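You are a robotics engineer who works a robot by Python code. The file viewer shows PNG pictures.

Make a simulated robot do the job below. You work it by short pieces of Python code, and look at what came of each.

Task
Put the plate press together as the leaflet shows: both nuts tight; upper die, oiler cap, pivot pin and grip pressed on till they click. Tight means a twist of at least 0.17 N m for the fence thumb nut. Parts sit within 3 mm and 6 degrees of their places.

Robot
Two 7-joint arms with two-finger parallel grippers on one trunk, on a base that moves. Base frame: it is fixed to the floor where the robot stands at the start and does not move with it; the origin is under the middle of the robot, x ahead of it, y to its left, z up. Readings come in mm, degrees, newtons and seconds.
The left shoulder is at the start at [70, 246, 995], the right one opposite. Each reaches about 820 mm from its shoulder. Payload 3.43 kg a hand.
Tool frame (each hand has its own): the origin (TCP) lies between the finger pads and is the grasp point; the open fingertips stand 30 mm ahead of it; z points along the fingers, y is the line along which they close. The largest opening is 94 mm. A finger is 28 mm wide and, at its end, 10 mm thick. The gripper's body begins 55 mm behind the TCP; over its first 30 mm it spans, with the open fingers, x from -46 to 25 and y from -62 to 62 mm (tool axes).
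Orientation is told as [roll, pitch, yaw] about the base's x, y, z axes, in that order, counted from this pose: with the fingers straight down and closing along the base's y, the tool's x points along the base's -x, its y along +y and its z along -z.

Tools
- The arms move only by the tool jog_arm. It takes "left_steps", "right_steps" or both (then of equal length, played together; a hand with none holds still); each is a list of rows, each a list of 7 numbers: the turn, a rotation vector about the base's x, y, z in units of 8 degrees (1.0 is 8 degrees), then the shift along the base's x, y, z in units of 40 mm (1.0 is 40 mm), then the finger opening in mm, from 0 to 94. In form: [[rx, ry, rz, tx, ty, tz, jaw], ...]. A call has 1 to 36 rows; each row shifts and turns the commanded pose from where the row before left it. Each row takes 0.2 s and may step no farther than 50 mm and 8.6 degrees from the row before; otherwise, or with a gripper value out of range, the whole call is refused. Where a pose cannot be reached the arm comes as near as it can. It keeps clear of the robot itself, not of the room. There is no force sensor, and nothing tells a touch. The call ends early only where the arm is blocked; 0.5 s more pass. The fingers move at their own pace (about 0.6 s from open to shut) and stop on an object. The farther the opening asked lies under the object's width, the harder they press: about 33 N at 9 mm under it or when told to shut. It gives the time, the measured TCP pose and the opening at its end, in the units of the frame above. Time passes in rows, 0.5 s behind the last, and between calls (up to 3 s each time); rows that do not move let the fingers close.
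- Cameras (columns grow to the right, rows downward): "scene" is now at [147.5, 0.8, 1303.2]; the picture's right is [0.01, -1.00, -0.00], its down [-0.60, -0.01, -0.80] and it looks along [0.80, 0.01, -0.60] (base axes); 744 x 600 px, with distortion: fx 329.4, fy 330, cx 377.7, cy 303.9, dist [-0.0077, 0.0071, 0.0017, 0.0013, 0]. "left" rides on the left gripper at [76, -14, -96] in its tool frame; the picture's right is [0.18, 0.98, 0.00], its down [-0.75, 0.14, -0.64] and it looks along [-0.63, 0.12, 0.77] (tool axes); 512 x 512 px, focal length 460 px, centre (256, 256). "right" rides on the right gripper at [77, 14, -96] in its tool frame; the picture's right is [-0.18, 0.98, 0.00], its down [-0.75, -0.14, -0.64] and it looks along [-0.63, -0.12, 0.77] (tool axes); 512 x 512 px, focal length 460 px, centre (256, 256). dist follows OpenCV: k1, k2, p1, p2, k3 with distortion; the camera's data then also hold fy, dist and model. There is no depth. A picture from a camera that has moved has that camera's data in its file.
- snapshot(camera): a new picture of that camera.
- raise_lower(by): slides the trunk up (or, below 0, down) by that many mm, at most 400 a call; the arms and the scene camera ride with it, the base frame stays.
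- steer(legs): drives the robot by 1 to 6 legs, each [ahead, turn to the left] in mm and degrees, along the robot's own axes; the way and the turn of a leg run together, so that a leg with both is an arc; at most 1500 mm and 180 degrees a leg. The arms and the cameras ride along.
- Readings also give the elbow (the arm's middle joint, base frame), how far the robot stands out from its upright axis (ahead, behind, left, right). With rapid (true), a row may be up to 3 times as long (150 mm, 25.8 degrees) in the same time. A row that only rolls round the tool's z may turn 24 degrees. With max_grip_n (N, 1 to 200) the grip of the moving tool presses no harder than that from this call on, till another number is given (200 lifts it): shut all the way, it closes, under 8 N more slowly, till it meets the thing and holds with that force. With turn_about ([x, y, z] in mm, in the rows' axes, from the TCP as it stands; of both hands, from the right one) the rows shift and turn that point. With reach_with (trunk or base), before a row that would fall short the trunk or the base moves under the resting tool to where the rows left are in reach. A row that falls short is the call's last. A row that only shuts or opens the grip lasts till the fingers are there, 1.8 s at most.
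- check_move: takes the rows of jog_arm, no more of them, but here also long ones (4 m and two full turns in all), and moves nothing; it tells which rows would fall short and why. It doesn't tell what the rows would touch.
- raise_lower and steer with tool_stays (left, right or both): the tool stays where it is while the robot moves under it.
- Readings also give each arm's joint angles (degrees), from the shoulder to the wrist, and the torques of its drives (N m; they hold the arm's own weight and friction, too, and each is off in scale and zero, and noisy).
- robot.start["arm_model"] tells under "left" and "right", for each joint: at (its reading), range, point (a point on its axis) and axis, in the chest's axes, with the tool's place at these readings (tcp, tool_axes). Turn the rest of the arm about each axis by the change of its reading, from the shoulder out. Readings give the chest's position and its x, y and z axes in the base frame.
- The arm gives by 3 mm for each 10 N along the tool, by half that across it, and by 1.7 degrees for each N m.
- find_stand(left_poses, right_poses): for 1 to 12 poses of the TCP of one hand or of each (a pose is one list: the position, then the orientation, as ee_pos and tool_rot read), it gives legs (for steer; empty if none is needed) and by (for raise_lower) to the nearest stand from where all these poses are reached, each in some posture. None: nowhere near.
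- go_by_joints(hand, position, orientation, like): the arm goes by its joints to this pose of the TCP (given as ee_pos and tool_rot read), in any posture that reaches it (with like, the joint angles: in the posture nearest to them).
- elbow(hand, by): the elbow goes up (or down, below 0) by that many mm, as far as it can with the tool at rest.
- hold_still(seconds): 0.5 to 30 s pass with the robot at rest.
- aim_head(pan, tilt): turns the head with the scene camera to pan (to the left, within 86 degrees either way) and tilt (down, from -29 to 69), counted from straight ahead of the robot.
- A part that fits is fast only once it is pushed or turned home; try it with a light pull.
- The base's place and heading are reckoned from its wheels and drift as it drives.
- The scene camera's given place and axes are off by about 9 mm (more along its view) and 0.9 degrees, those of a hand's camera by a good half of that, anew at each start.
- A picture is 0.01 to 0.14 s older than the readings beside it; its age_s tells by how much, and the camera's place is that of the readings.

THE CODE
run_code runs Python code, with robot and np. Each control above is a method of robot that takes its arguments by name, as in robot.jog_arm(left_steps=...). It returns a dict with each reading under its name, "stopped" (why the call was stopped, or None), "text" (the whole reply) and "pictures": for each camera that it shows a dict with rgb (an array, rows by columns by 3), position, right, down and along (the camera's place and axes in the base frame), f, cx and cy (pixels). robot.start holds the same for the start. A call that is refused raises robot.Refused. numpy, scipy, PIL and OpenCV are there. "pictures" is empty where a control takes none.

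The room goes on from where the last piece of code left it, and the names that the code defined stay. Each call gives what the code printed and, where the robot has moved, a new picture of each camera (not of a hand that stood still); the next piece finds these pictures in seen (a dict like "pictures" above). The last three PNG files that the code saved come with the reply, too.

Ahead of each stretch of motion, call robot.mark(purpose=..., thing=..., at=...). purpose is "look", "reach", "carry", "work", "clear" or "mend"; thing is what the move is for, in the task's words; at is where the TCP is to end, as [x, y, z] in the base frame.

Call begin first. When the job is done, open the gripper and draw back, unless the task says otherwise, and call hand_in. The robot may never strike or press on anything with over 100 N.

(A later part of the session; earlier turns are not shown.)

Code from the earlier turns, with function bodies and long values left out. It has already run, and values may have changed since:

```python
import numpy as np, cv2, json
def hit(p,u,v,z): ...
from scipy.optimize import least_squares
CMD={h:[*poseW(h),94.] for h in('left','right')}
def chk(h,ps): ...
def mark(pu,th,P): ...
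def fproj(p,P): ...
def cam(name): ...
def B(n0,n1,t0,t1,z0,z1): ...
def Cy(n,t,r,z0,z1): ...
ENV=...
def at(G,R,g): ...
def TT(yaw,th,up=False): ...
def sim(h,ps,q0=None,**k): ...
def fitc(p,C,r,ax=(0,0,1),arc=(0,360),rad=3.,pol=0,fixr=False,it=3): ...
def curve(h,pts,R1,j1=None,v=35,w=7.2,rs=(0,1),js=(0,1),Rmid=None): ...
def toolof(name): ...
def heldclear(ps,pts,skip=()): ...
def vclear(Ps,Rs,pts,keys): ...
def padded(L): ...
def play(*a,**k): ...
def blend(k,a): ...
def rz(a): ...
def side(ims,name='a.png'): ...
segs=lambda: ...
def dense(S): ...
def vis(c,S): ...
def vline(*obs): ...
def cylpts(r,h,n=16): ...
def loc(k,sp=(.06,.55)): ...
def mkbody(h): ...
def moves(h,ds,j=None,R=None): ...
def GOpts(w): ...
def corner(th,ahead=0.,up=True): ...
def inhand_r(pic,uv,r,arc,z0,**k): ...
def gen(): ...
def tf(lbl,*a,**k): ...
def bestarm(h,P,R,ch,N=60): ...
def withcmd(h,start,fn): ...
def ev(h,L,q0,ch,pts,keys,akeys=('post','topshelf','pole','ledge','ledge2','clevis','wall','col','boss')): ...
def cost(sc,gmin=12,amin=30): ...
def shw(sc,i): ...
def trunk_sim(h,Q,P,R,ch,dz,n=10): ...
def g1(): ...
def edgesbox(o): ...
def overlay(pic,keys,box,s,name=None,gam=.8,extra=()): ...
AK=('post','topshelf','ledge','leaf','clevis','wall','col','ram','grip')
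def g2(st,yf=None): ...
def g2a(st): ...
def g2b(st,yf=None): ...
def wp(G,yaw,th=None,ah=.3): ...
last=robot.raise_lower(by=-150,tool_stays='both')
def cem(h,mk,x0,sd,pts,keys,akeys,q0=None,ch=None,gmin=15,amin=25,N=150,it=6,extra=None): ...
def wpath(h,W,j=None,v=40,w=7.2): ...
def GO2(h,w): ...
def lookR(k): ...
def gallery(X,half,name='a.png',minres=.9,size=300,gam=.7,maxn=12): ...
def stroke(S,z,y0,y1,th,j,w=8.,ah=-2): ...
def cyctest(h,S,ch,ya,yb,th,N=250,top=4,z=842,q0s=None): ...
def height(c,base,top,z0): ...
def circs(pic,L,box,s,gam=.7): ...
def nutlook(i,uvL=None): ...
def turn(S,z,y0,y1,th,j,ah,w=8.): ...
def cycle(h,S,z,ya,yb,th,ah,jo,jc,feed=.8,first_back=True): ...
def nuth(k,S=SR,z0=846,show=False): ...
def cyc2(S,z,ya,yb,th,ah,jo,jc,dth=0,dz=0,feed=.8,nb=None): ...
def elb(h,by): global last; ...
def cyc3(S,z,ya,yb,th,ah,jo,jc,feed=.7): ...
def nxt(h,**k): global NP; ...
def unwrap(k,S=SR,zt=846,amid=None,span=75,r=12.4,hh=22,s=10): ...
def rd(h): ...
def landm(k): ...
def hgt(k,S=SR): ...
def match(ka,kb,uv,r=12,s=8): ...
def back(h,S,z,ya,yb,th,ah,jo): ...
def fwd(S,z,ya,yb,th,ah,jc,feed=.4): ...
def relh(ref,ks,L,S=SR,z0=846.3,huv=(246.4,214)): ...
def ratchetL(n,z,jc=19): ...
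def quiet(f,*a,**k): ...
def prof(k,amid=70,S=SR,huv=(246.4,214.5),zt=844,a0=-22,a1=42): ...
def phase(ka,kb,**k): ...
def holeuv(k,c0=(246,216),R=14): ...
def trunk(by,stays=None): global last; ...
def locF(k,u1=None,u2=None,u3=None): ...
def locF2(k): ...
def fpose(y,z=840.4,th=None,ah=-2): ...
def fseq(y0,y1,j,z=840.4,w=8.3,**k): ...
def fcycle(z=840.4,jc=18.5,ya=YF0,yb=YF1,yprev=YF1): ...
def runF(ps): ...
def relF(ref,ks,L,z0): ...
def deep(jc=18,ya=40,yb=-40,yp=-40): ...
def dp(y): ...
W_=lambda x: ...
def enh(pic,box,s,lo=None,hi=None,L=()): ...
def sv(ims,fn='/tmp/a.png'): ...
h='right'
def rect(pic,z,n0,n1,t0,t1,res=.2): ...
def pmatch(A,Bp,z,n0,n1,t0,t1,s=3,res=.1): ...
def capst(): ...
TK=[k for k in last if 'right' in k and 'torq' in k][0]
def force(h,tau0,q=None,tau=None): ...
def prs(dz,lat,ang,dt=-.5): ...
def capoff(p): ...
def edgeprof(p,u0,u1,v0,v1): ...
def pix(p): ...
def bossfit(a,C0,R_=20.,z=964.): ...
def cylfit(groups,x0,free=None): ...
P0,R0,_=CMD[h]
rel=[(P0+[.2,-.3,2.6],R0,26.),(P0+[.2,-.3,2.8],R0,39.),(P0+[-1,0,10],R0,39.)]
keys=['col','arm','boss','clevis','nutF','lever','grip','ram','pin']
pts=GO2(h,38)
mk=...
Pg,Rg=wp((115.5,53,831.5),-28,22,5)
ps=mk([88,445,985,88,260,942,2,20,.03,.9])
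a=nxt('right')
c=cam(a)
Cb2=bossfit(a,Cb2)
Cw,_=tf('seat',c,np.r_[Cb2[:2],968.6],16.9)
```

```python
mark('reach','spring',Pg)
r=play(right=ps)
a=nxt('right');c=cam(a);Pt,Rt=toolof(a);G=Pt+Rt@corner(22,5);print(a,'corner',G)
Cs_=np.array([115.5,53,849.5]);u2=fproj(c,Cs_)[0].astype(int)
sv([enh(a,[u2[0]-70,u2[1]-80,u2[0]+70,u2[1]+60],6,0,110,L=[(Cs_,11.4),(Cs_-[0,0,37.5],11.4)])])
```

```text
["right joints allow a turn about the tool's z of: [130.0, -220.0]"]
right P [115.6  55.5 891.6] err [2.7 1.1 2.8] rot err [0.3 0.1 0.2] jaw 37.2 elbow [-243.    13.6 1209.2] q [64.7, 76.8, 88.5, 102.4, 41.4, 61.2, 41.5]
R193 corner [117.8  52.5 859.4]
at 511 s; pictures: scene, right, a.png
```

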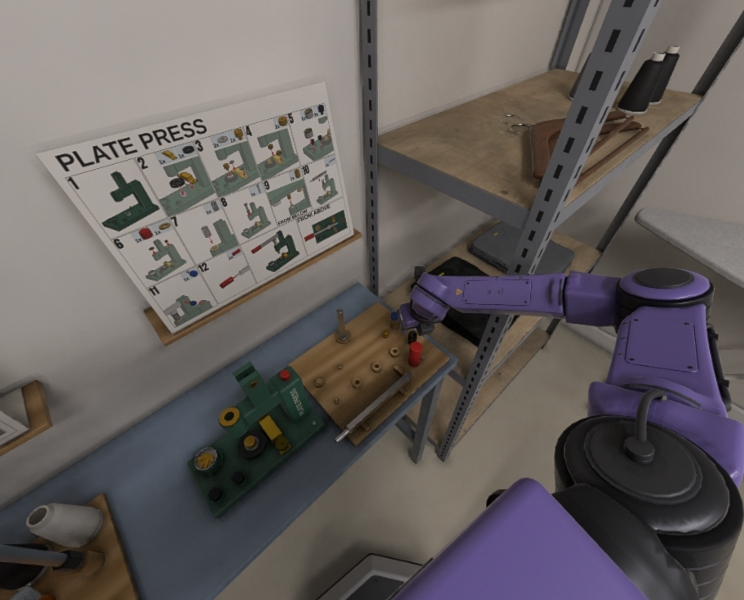

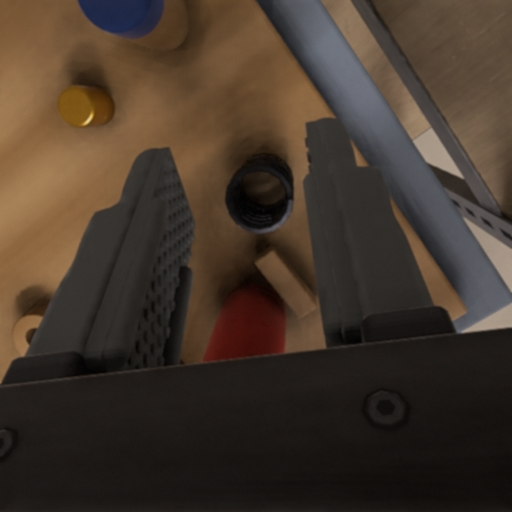

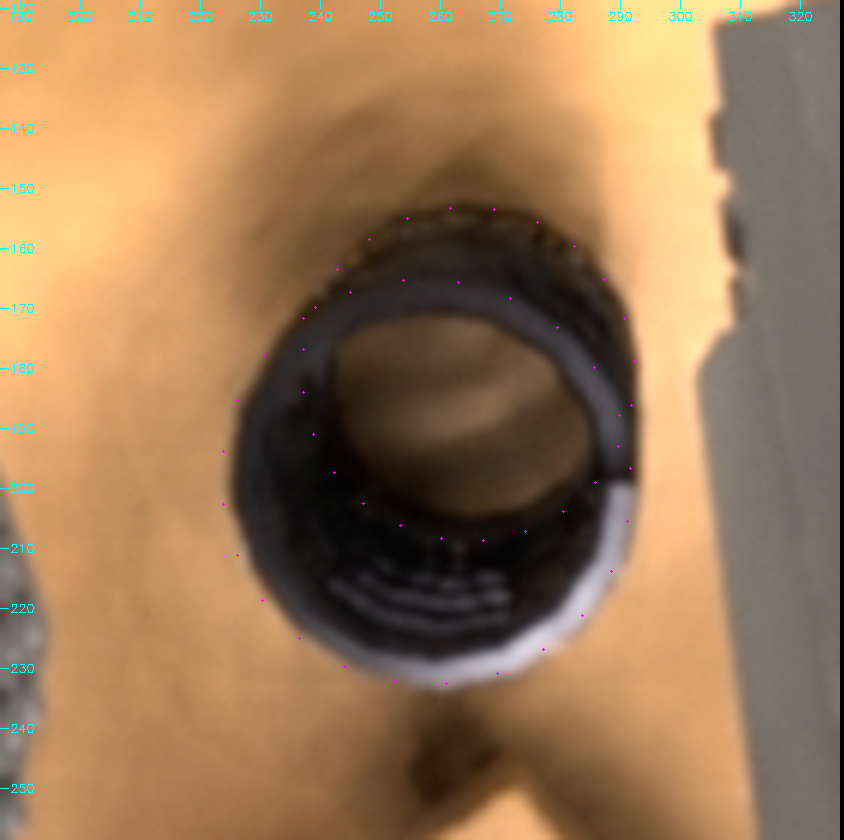

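```python
r=play(right=moves(h,[(-1,.2,-10),(-1,.2,-20),(-1,.2,-26.5)],34))
a=nxt('right');c=cam(a);Pt,Rt=toolof(a);G=Pt+Rt@corner(22,5)
C,r_=tf('top',c,np.array([115.3,52.7,849.5]),11.4,arc=(50,250),pol=0);print(a,'corner',G,'need',C-G,Rt.T@np.r_[(C-G)[:2],0])
u2=fproj(c,C)[0].astype(int)
sv([enh(a,[u2[0]-70,u2[1]-80,u2[0]+70,u2[1]+60],6,0,110,L=[(C,11.4),(C-[0,0,37.5],11.4)])])
```

```text
["right joints allow a turn about the tool's z of: [130.0, -220.0]"]
right P [111.6  54.4 865.8] err [-0.3 -0.2  3.5] rot err [0.3 0.1 0.3] jaw 34.1 elbow [-237.4   15.6 1205.3] q [62.6, 74.9, 86.9, 99.8, 40.4, 57.3, 44.3]
top [115.2  53.2 849.5] 11.36 0.19 [245.  211.3]
R194 corner [114.9  53.  832.1] need [ 0.3  0.2 17.4] [ 0.2 -0.3  0.1]
at 512 s; pictures: scene, right, a.png
```

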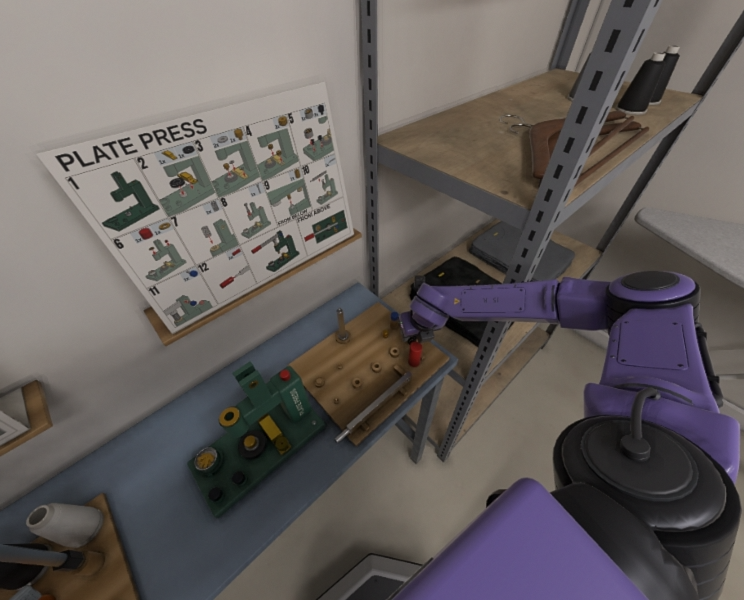

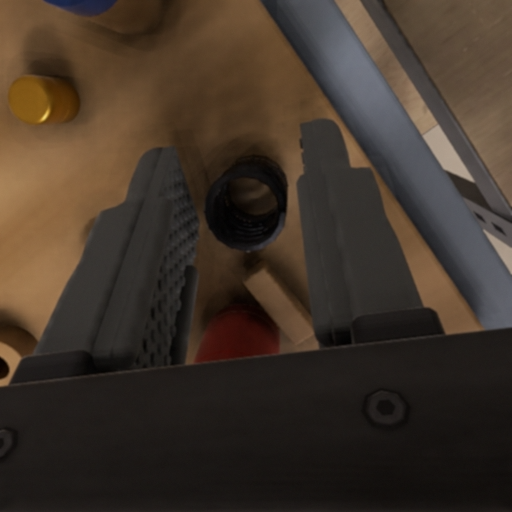

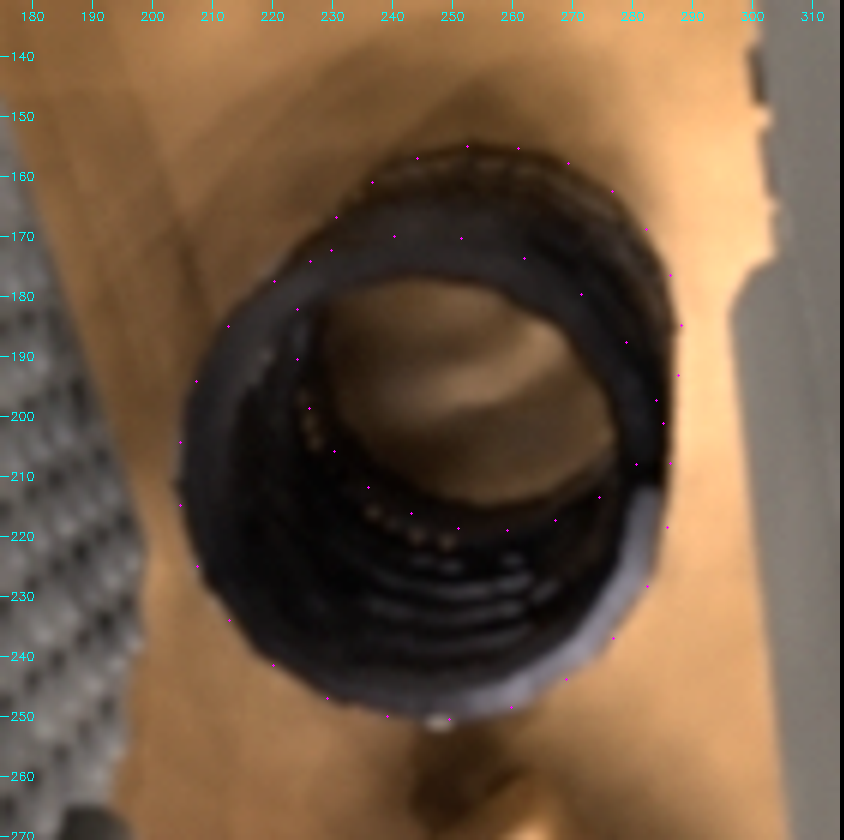

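```python
r=play(right=moves(h,[(0,0,0)],27)+moves(h,[(0,0,0)]*3,16))
a=nxt('right');c=cam(a);Pt,Rt=toolof(a)
u2=fproj(c,C)[0].astype(int)
hsp=Rt.T@(C-Pt);print(a,hsp)
sv([enh(a,[u2[0]-70,u2[1]-80,u2[0]+70,u2[1]+60],6,0,110,L=[(C,11.4),(C,9.5),(C-[0,0,37.5],11.4),(C-[0,0,37.5],9.5)])])
```

```text
["right joints allow a turn about the tool's z of: [130.0, -220.0]"]
right P [111.9  54.4 866.2] err [-0.  -0.2  3.9] rot err [0.3 0.1 0.3] jaw 22.9 elbow [-237.6   15.5 1204.6] q [62.7, 74.9, 86.9, 99.8, 40.5, 57.4, 44.2]
R195 [-4.  -0.4 16.5]
at 514 s; pictures: scene, right, a.png
```

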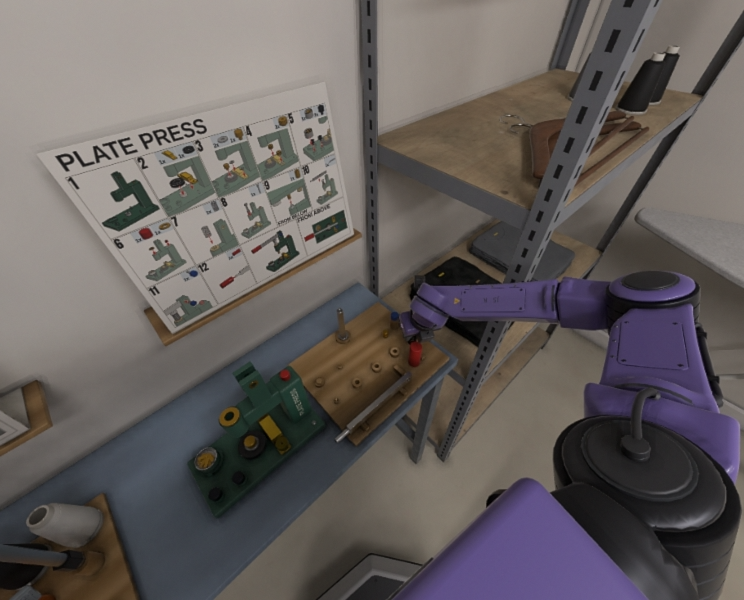

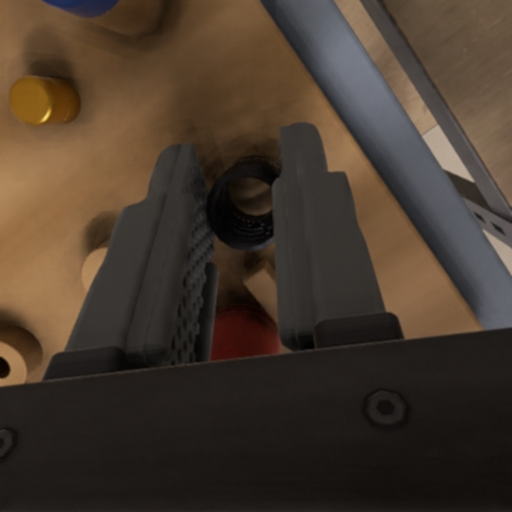

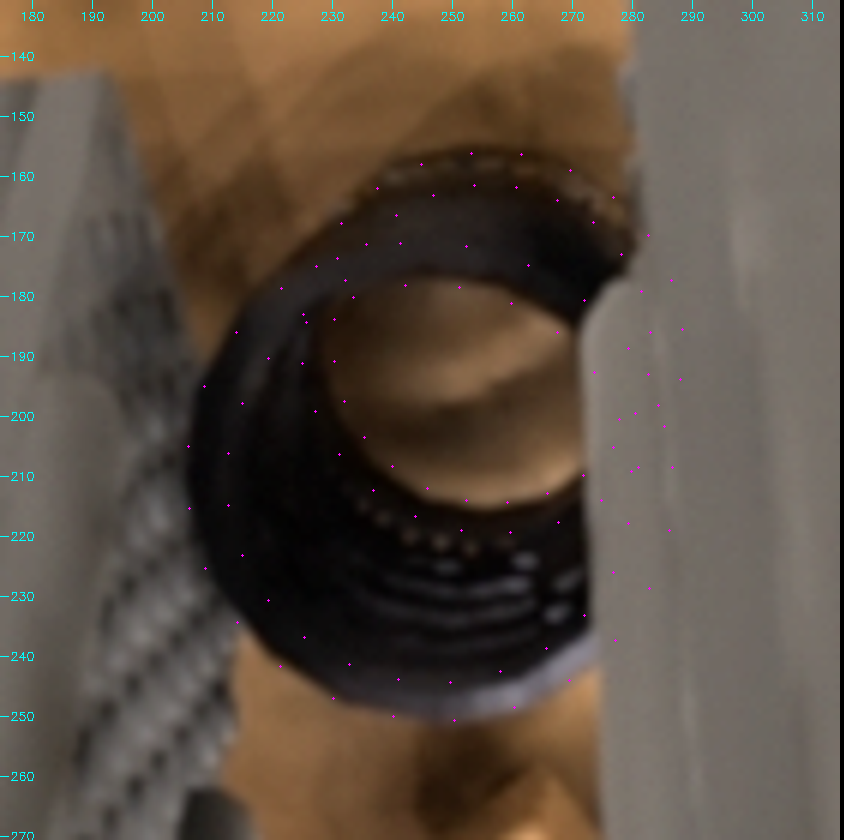

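```python
P0,R0,_=CMD[h];dn=R0.T@np.array([0,0,-1.]);hsp=hsp+[.15,.2,0];hspb=hsp+dn*37.5
R1=TT(-12,22,True)
Ps=at(np.array([162.8,495.8,969+6]),R1,hspb)+[0,.5,-2]
sppts=np.array([hsp+dn*d+R0.T@np.array([11.5*np.cos(x),11.5*np.sin(x),0]) for d in (0,20,37.5) for x in np.arange(8)*np.pi/4])
up=moves(h,[(0,0,12)])
def mk(x): return withcmd(h,up[-1],lambda:curve(h,[P0+[3,8,50],(x[0],x[1],x[2]),(x[3],x[4],x[5]),Ps+[x[6],x[7],x[8]],Ps+[-25,5,6],Ps+[-8,2,3],Ps],R1,rs=(0.1,.6)))
keys=['col','arm','clevis','nutF','lever','grip','ram','pin','oiler']
pts=np.vstack([GO2(h,23),sppts])
def ex(sc,X,L):
    PS,RS=padded([l[:-3] for l in L]);return 2*np.maximum(0,20-vclear(PS,RS,pts,keys+['boss']))
ps=up+cem(h,mk,[100,200,965,75,400,1005,-65,-2,5],[10,20,10,10,20,15,8,8,5],pts,keys,AK,gmin=5,amin=35,N=80,it=5,extra=ex)
sim(h,ps,skip=('spring',),w=23);sim(h,ps[2:-3],skip=('spring',),w=23);heldclear(ps[2:],sppts,('spring',));chk(h,ps);print(len(ps),[p[0].round().tolist() for p in ps])
```

```text
17.0 [114.3, 191.3, 968.3, 83.7, 377.7, 996.4, -48.8, -2.0, 3.2] {'err': 0, 'mg': 14, 'step': 7, 'arm': 47, 'grip': 10, 'n': 17, 'body': 0, 'q': [81, 18, 90, 103, 25, 108, 54]}
 arm [(44, 'post', 0), (52, 'topshelf', 1), (114, 'clevis', 17)] grip [(10.6, 'clevis*', 17), (18.5, 'grip*', 0), (25.2, 'seatP*', 17), (28.5, 'col*', 10)] arms 188 jmargin 14 end q [81, 18, 90, 103, 25, 108, 54]
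 arm [(56, 'post', 0), (58, 'topshelf', 0), (128, 'clevis', 9)] grip [(23.2, 'clevis*', 12), (28.5, 'col*', 8), (30.8, 'grip*', 0), (36.8, 'arm*', 9)] arms 197 jmargin 14 end q [81, 24, 89, 117, 22, 112, 60]
 held [(4.0, 'seatP', 15), (9.0, 'boss', 15), (10.0, 'arm', 15), (20.2, 'grip', 0)]
every row is in reach
18 [[112.0, 55.0, 874.0], [115.0, 61.0, 908.0], [115.0, 84.0, 933.0], [115.0, 115.0, 947.0], [115.0, 148.0, 958.0], [114.0, 182.0, 966.0], [113.0, 215.0, 973.0], [107.0, 249.0, 979.0], [99.0, 282.0, 983.0], [91.0, 316.0, 987.0], [86.0, 350.0, 991.0], [84.0, 383.0, 998.0], [86.0, 417.0, 1006.0], [92.0, 449.0, 1016.0], [102.0, 481.0, 1026.0], [127.0, 501.0, 1033.0], [149.0, 499.0, 1031.0], [160.0, 497.0, 1027.0]]
at 514 s; pictures: scene
```

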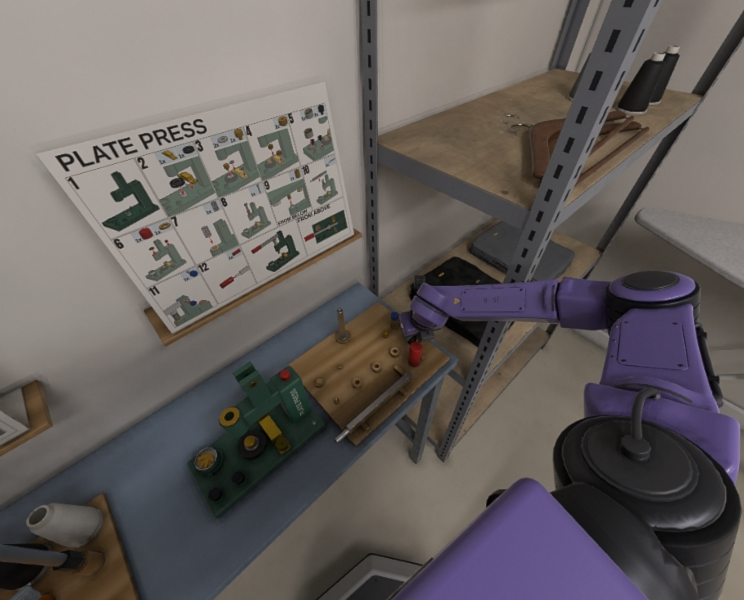

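```python
mark('carry','spring',Ps+[0,-.5,-5])
ps[-4]=(ps[-4][0]+[-5,4,0],ps[-4][1],ps[-4][2])
r=play(right=ps)
a=nxt('right');c=cam(a);Pt,Rt=toolof(a)
Cw,_=tf('seat',c,np.array([163,495.3,968.8]),16.9);B_s=Pt+Rt@hspb;print(a,'spring bottom',B_s,'off',B_s-Cw)
u2=fproj(c,Cw)[0].astype(int)
sv([enh(a,[u2[0]-80,u2[1]-70,u2[0]+70,u2[1]+80],6,0,110,L=[(Cw,16.9),(Cw,8.3),(Pt+Rt@hsp,11.4),(B_s,9.5)])])
```

```text
["right joints allow a turn about the tool's z of: [190.0, -250.0]"]
right P [ 161.1  496.2 1029.9] err [ 0.9 -0.5  2.7] rot err [ 0.1 -0.   0.3] jaw 22.9 elbow [ -18.7  195.3 1209.3] q [80.5, 18.4, 91.2, 103.0, 24.1, 108.4, 53.0]
seat [163.4 495.9 968.8] 16.55 0.09 [257.8 185.7]
R196 spring bottom [163.5 495.9 974.5] off [0.1 0.  5.7]
at 518 s; pictures: scene, right, a.png
```

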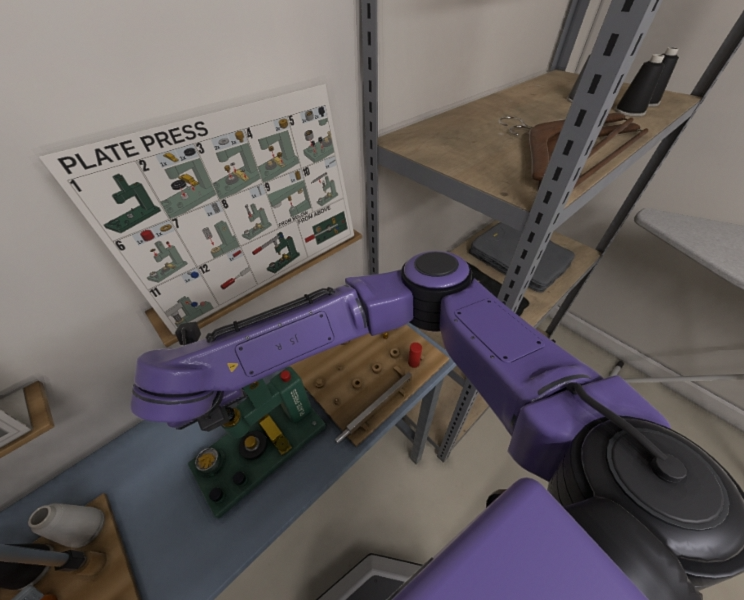

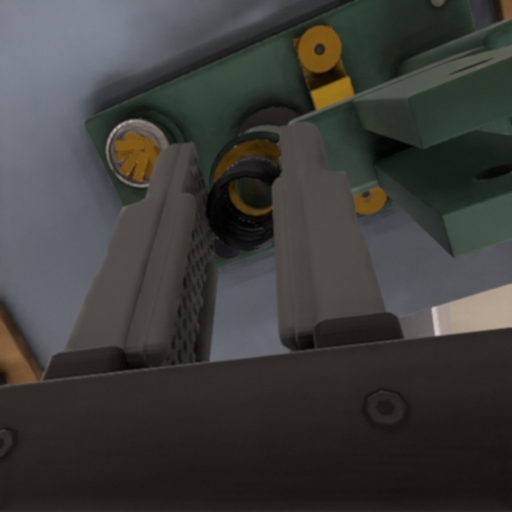

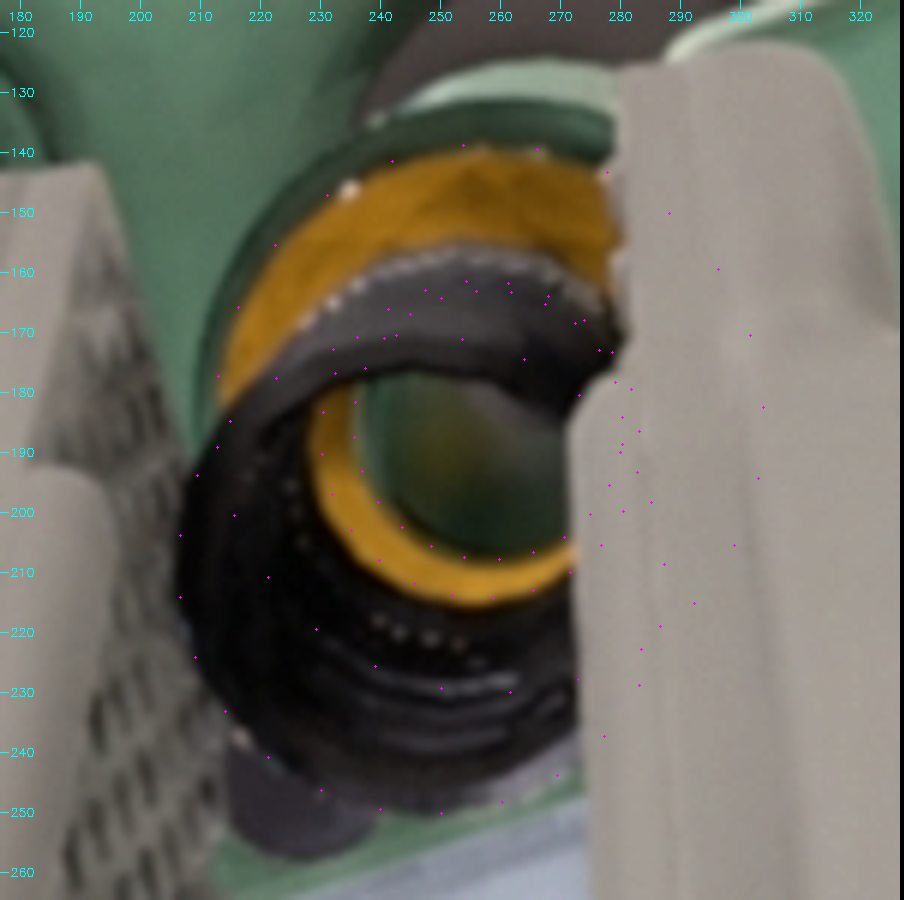

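```python
tau1=list(last[TK])
r=play(right=moves(h,[(.3,-.8,-2.2),(.3,-.8,-4),(.3,-.8,-5.2)]))
def spoff():
    a=nxt('right');c=cam(a);Pt,Rt=toolof(a)
    Cw2,_=tf('seat',c,Cw,16.9);B_s=Pt+Rt@hspb;print(a,'spring bottom',B_s,'off',B_s-Cw2,force(h,tau1))
    sv([enh(a,[u2[0]-80,u2[1]-70,u2[0]+70,u2[1]+80],6,0,110,L=[(Cw2,16.9),(Cw2,8.3),(Pt+Rt@hsp,11.4),(B_s,9.5)])]);return a
a=spoff()
```

```text
["right joints allow a turn about the tool's z of: [190.0, -250.0]"]
right P [ 161.4  495.6 1022.4] err [ 0.9 -0.2  0.4] rot err [ 0.1 -0.   0.4] jaw 22.9 elbow [ -18.   189.4 1205.3] q [79.9, 18.4, 90.8, 102.9, 23.7, 107.8, 53.3]
seat [163.4 495.3 968.8] 16.42 0.07 [255.9 189.4]
R197 spring bottom [163.7 495.  968.4] off [ 0.2 -0.3 -0.4] [ 0.4  0.3 -0.8]
at 519 s; pictures: scene, right, a.png
```

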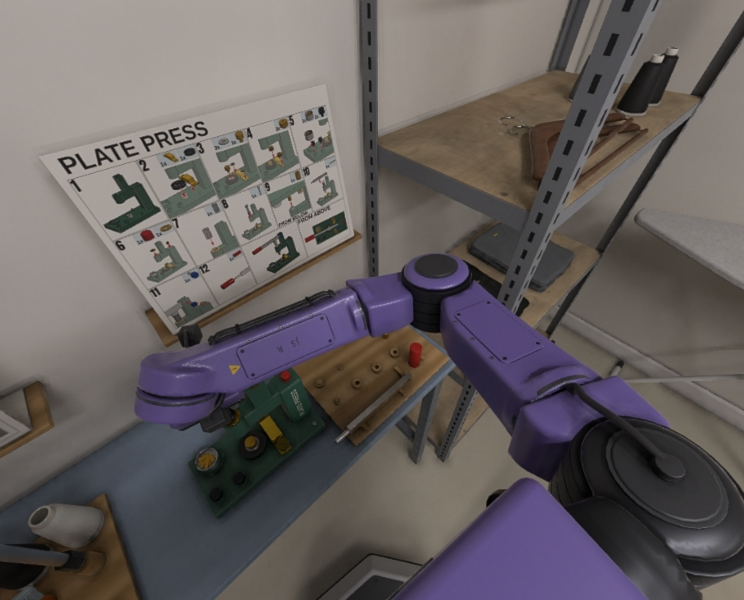

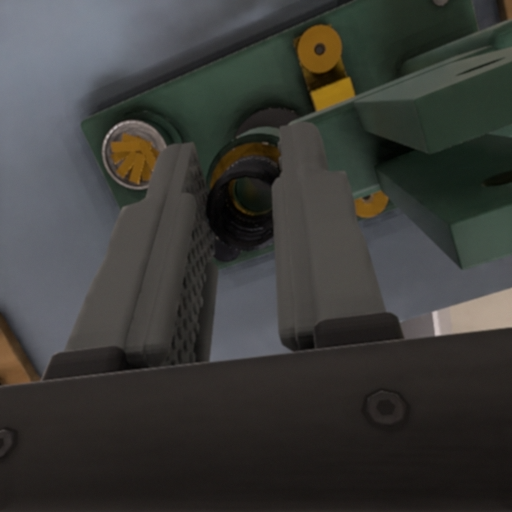

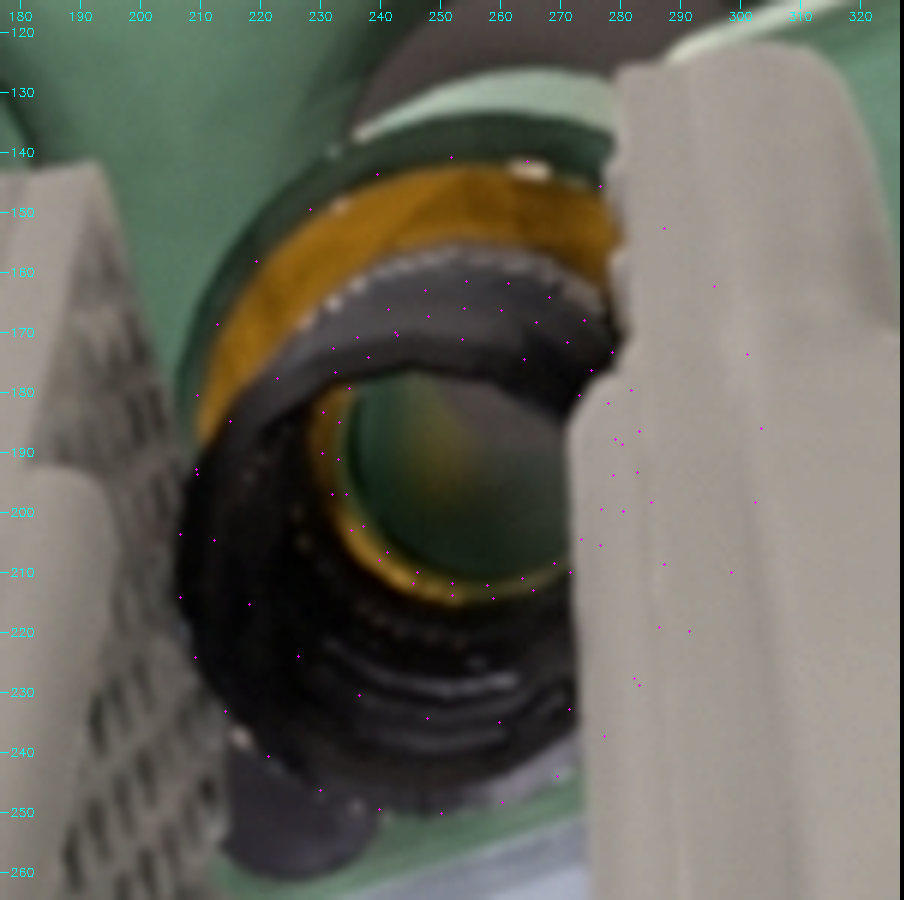

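```python
r=play(right=moves(h,[(-.2,0,-1.2),(-.2,0,-2.2)]));a=spoff()
```

```text
["right joints allow a turn about the tool's z of: [190.0, -250.0]"]
right P [ 161.8  496.4 1021.6] err [1.6 0.6 1.8] rot err [ 0.1 -0.   0.3] jaw 22.9 elbow [ -19.5  193.4 1202. ] q [79.8, 18.3, 90.7, 102.8, 23.6, 107.7, 53.4]
seat [163.7 494.9 968.8] 16.47 0.06 [257.2 188.1]
R198 spring bottom [163.5 495.3 967.1] off [-0.2  0.5 -1.7] [-0.2 -0.1 -0.6]
at 519 s; pictures: scene, a.png
```

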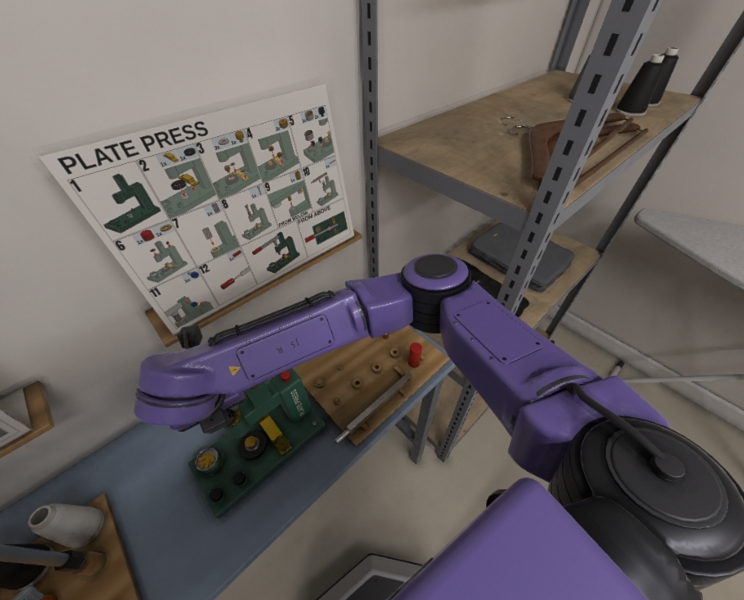

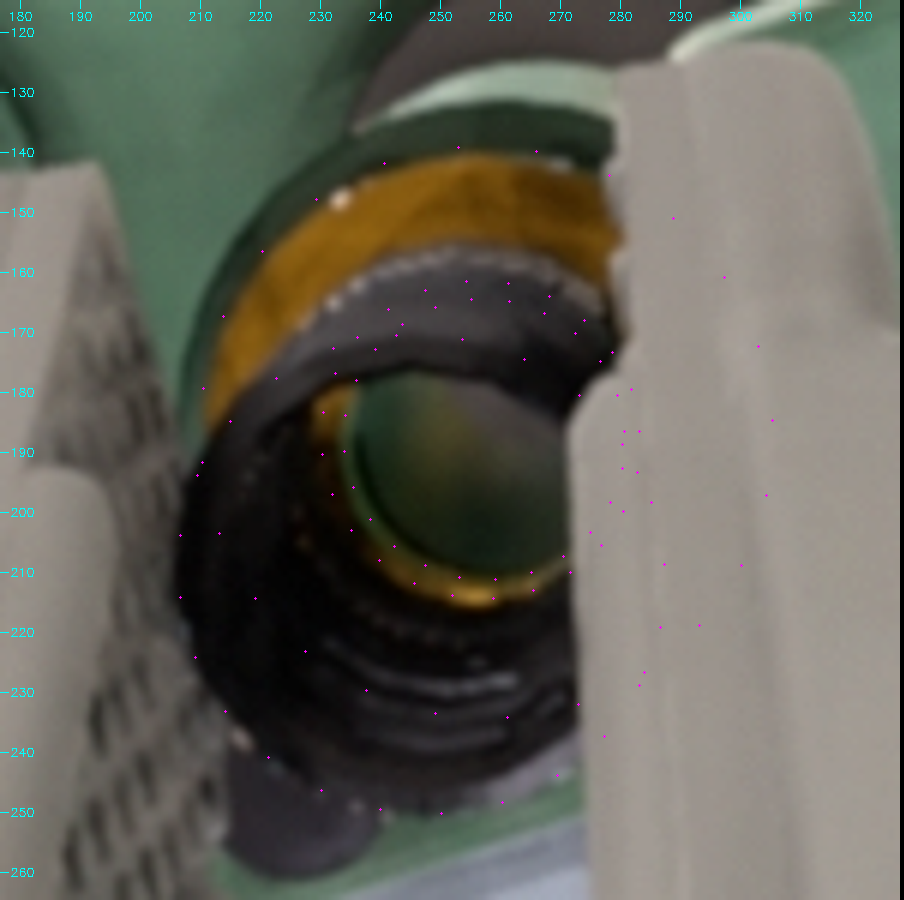

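```python
r=play(right=moves(h,[(0,-1.2,0),(0,-1.2,-1.3)]));a=spoff()
```

```text
["right joints allow a turn about the tool's z of: [190.0, -250.0]"]
right P [ 161.7  495.9 1023. ] err [1.4 1.3 4.5] rot err [ 0.1 -0.   0.4] jaw 22.9 elbow [ -20.   190.8 1203.9] q [79.7, 18.4, 90.7, 102.9, 23.5, 107.6, 53.5]
seat [163.7 495.2 968.8] 16.66 0.07 [255.6 188.6]
R199 spring bottom [163.6 494.9 967.9] off [-0.1 -0.3 -0.9] [-1.2 -1.4 -1.5]
at 520 s; pictures: scene, a.png
```

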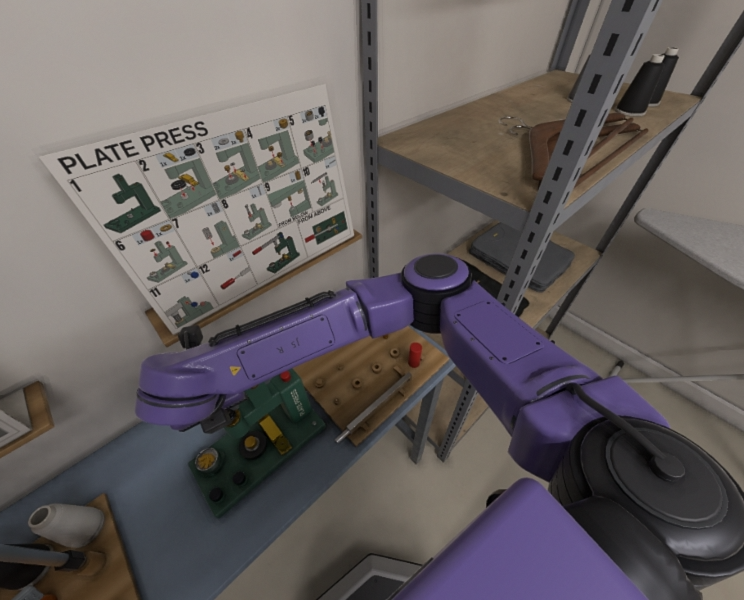

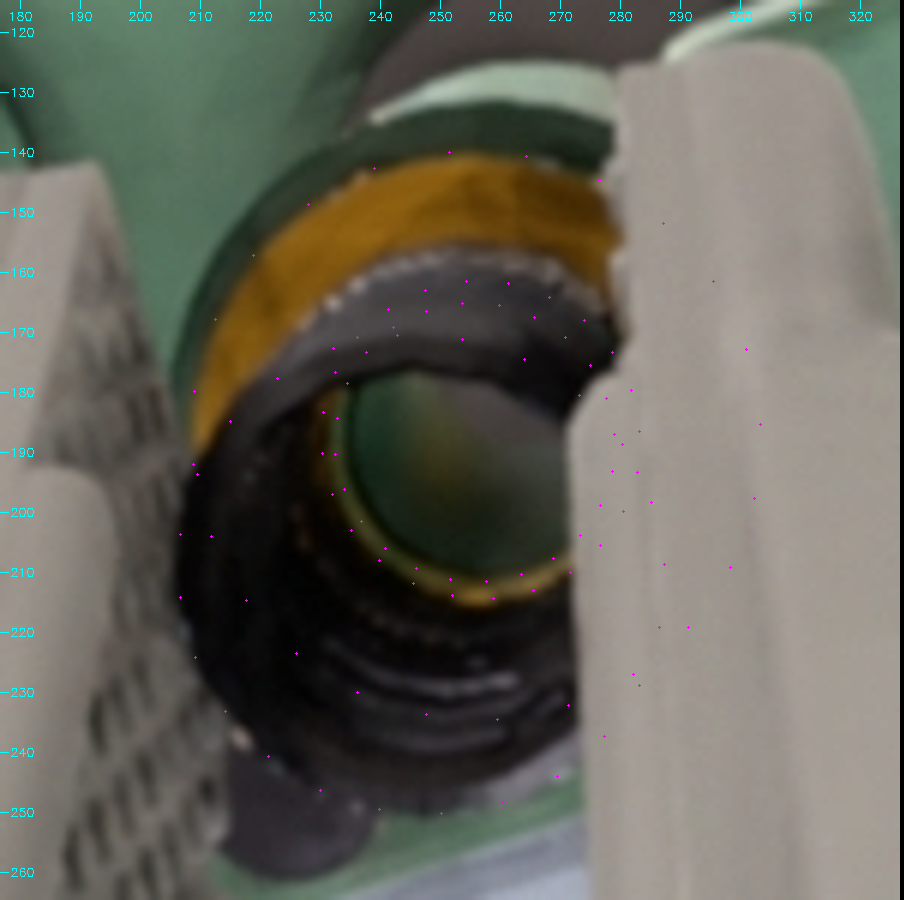

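```python
ENV['springP']=Cy(162.8,495.6,12,968,1006);del ENV['spring']
gallery(np.array([255.2,176.2,870.]),75,'/tmp/a.png',maxn=8,minres=.5,size=375)
gallery(np.array([255.2,176.2,922.]),20,'/tmp/b.png',maxn=8,minres=.5,size=375)
gallery(np.array([255.2,176.2,820.]),30,'/tmp/c.png',maxn=8,minres=.5,size=375)
```

```text
at 520 s; pictures: a.png, b.png, c.png
```

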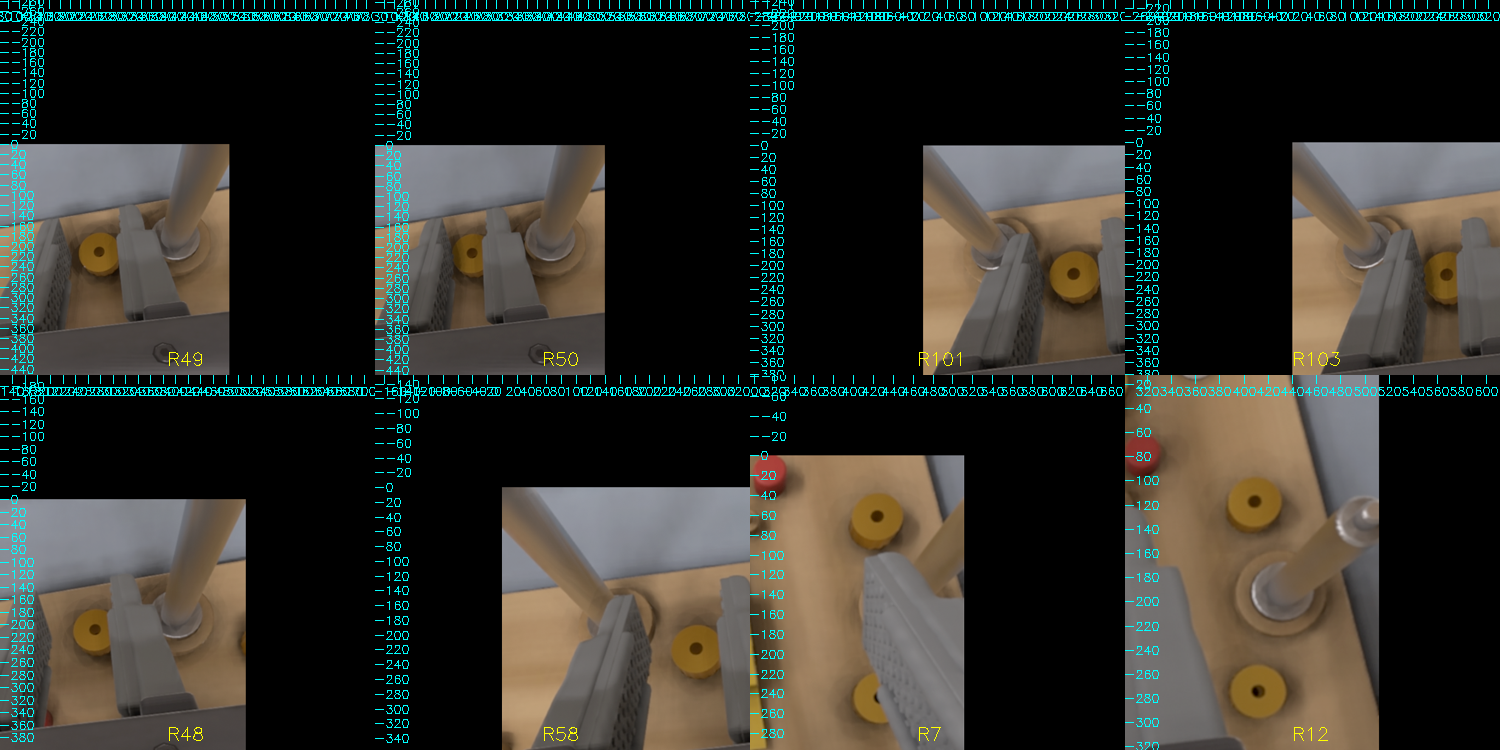

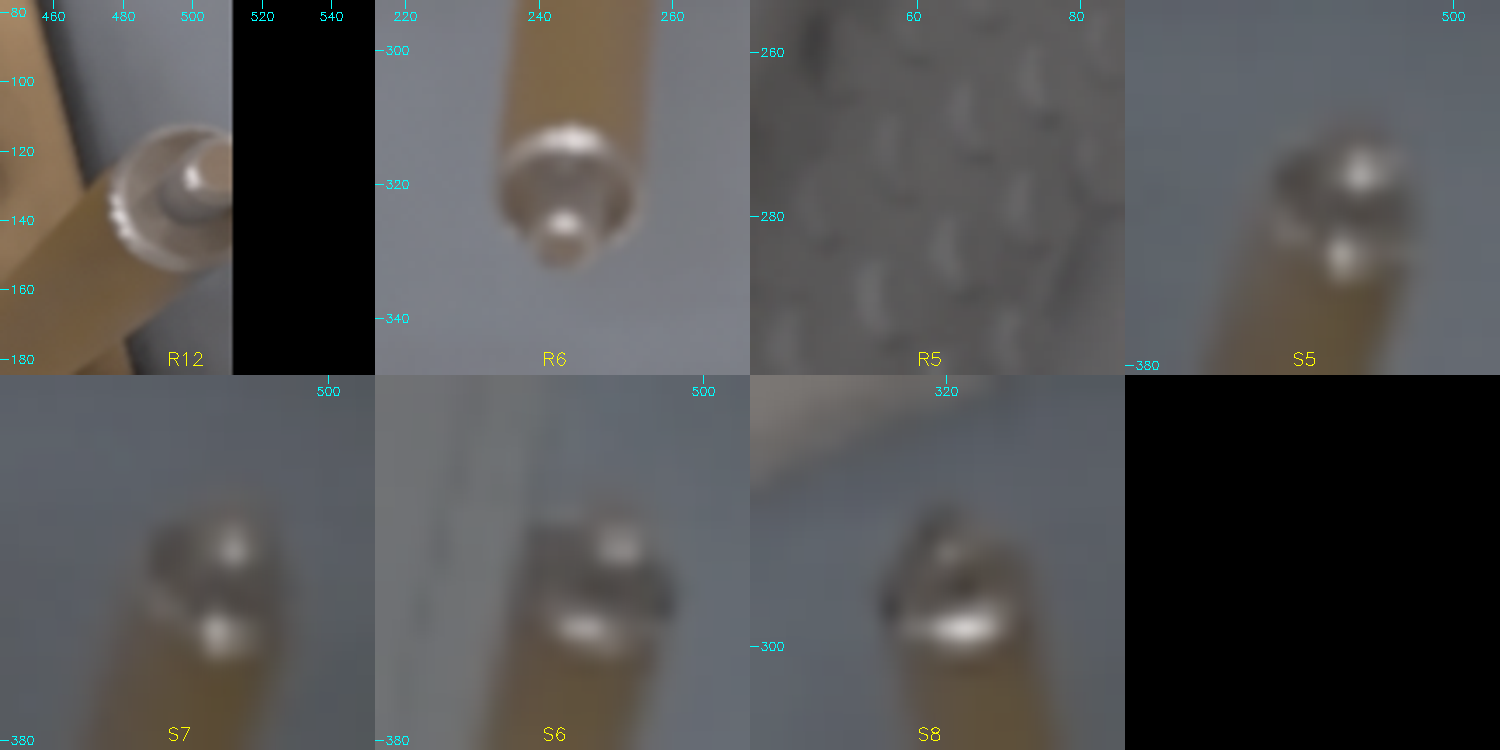

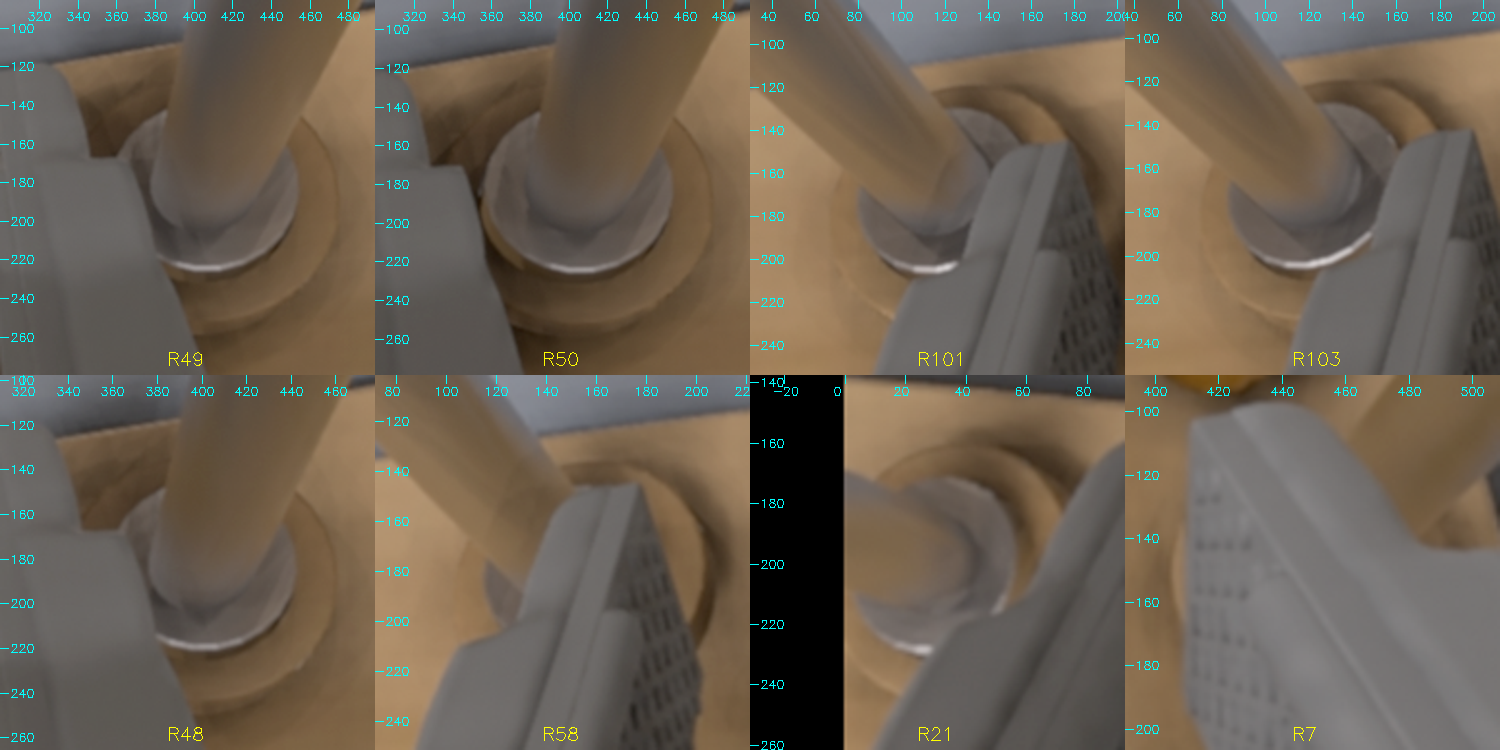

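```python
for p in ('R49','R50','R101','R103','R48','R21','R12'):
    c=cam(p);d=np.array([255.2,176.2,822.])-c['position']
    o=[]
    try:
        C1,r1,e=fitc(c,np.array([255.2,176.2,822.]),14.3,rad=2.);print(p,C1.round(2),round(r1,2),round(e,2),'dist',np.linalg.norm(d).round(),'dir',(d[:2]/-d[2]).round(2))
    except Exception as ex: print(p,ex)
A=(255.2,176.2)
sv([enh('R50',[340,110,490,270],4,L=[((*A,822),14.3),((*A,822),7.75)]),enh('R103',[60,100,200,240],4,L=[((*A,822),14.3),((*A,822),7.75)]),enh('R12',[460,95,512,165],8,L=[((*A,922),7.75),((*A,930),3.3),((*A,922),3.7)])])
```

```text
R49 [254.7 175.6 822. ] 13.85 0.02 dist 148.0 dir [ 0.4 -0.2]
R50 [255.  176.2 822. ] 14.45 0.01 dist 148.0 dir [ 0.4 -0.2]
R101 [255.  174.9 822. ] 13.74 0.02 dist 166.0 dir [0.6 0.5]
R103 [254.9 175.4 822. ] 14.26 0.04 dist 167.0 dir [0.6 0.5]
R48 [255.1 176.3 822. ] 14.55 0.01 dist 170.0 dir [ 0.4 -0.2]
R21 [254.8 175.8 822. ] 14.24 0.06 dist 246.0 dir [0.2 0.7]
R12 [254.5 176.1 822. ] 14.19 0.14 dist 291.0 dir [0.3 0.2]
at 520 s; pictures: a.png
```

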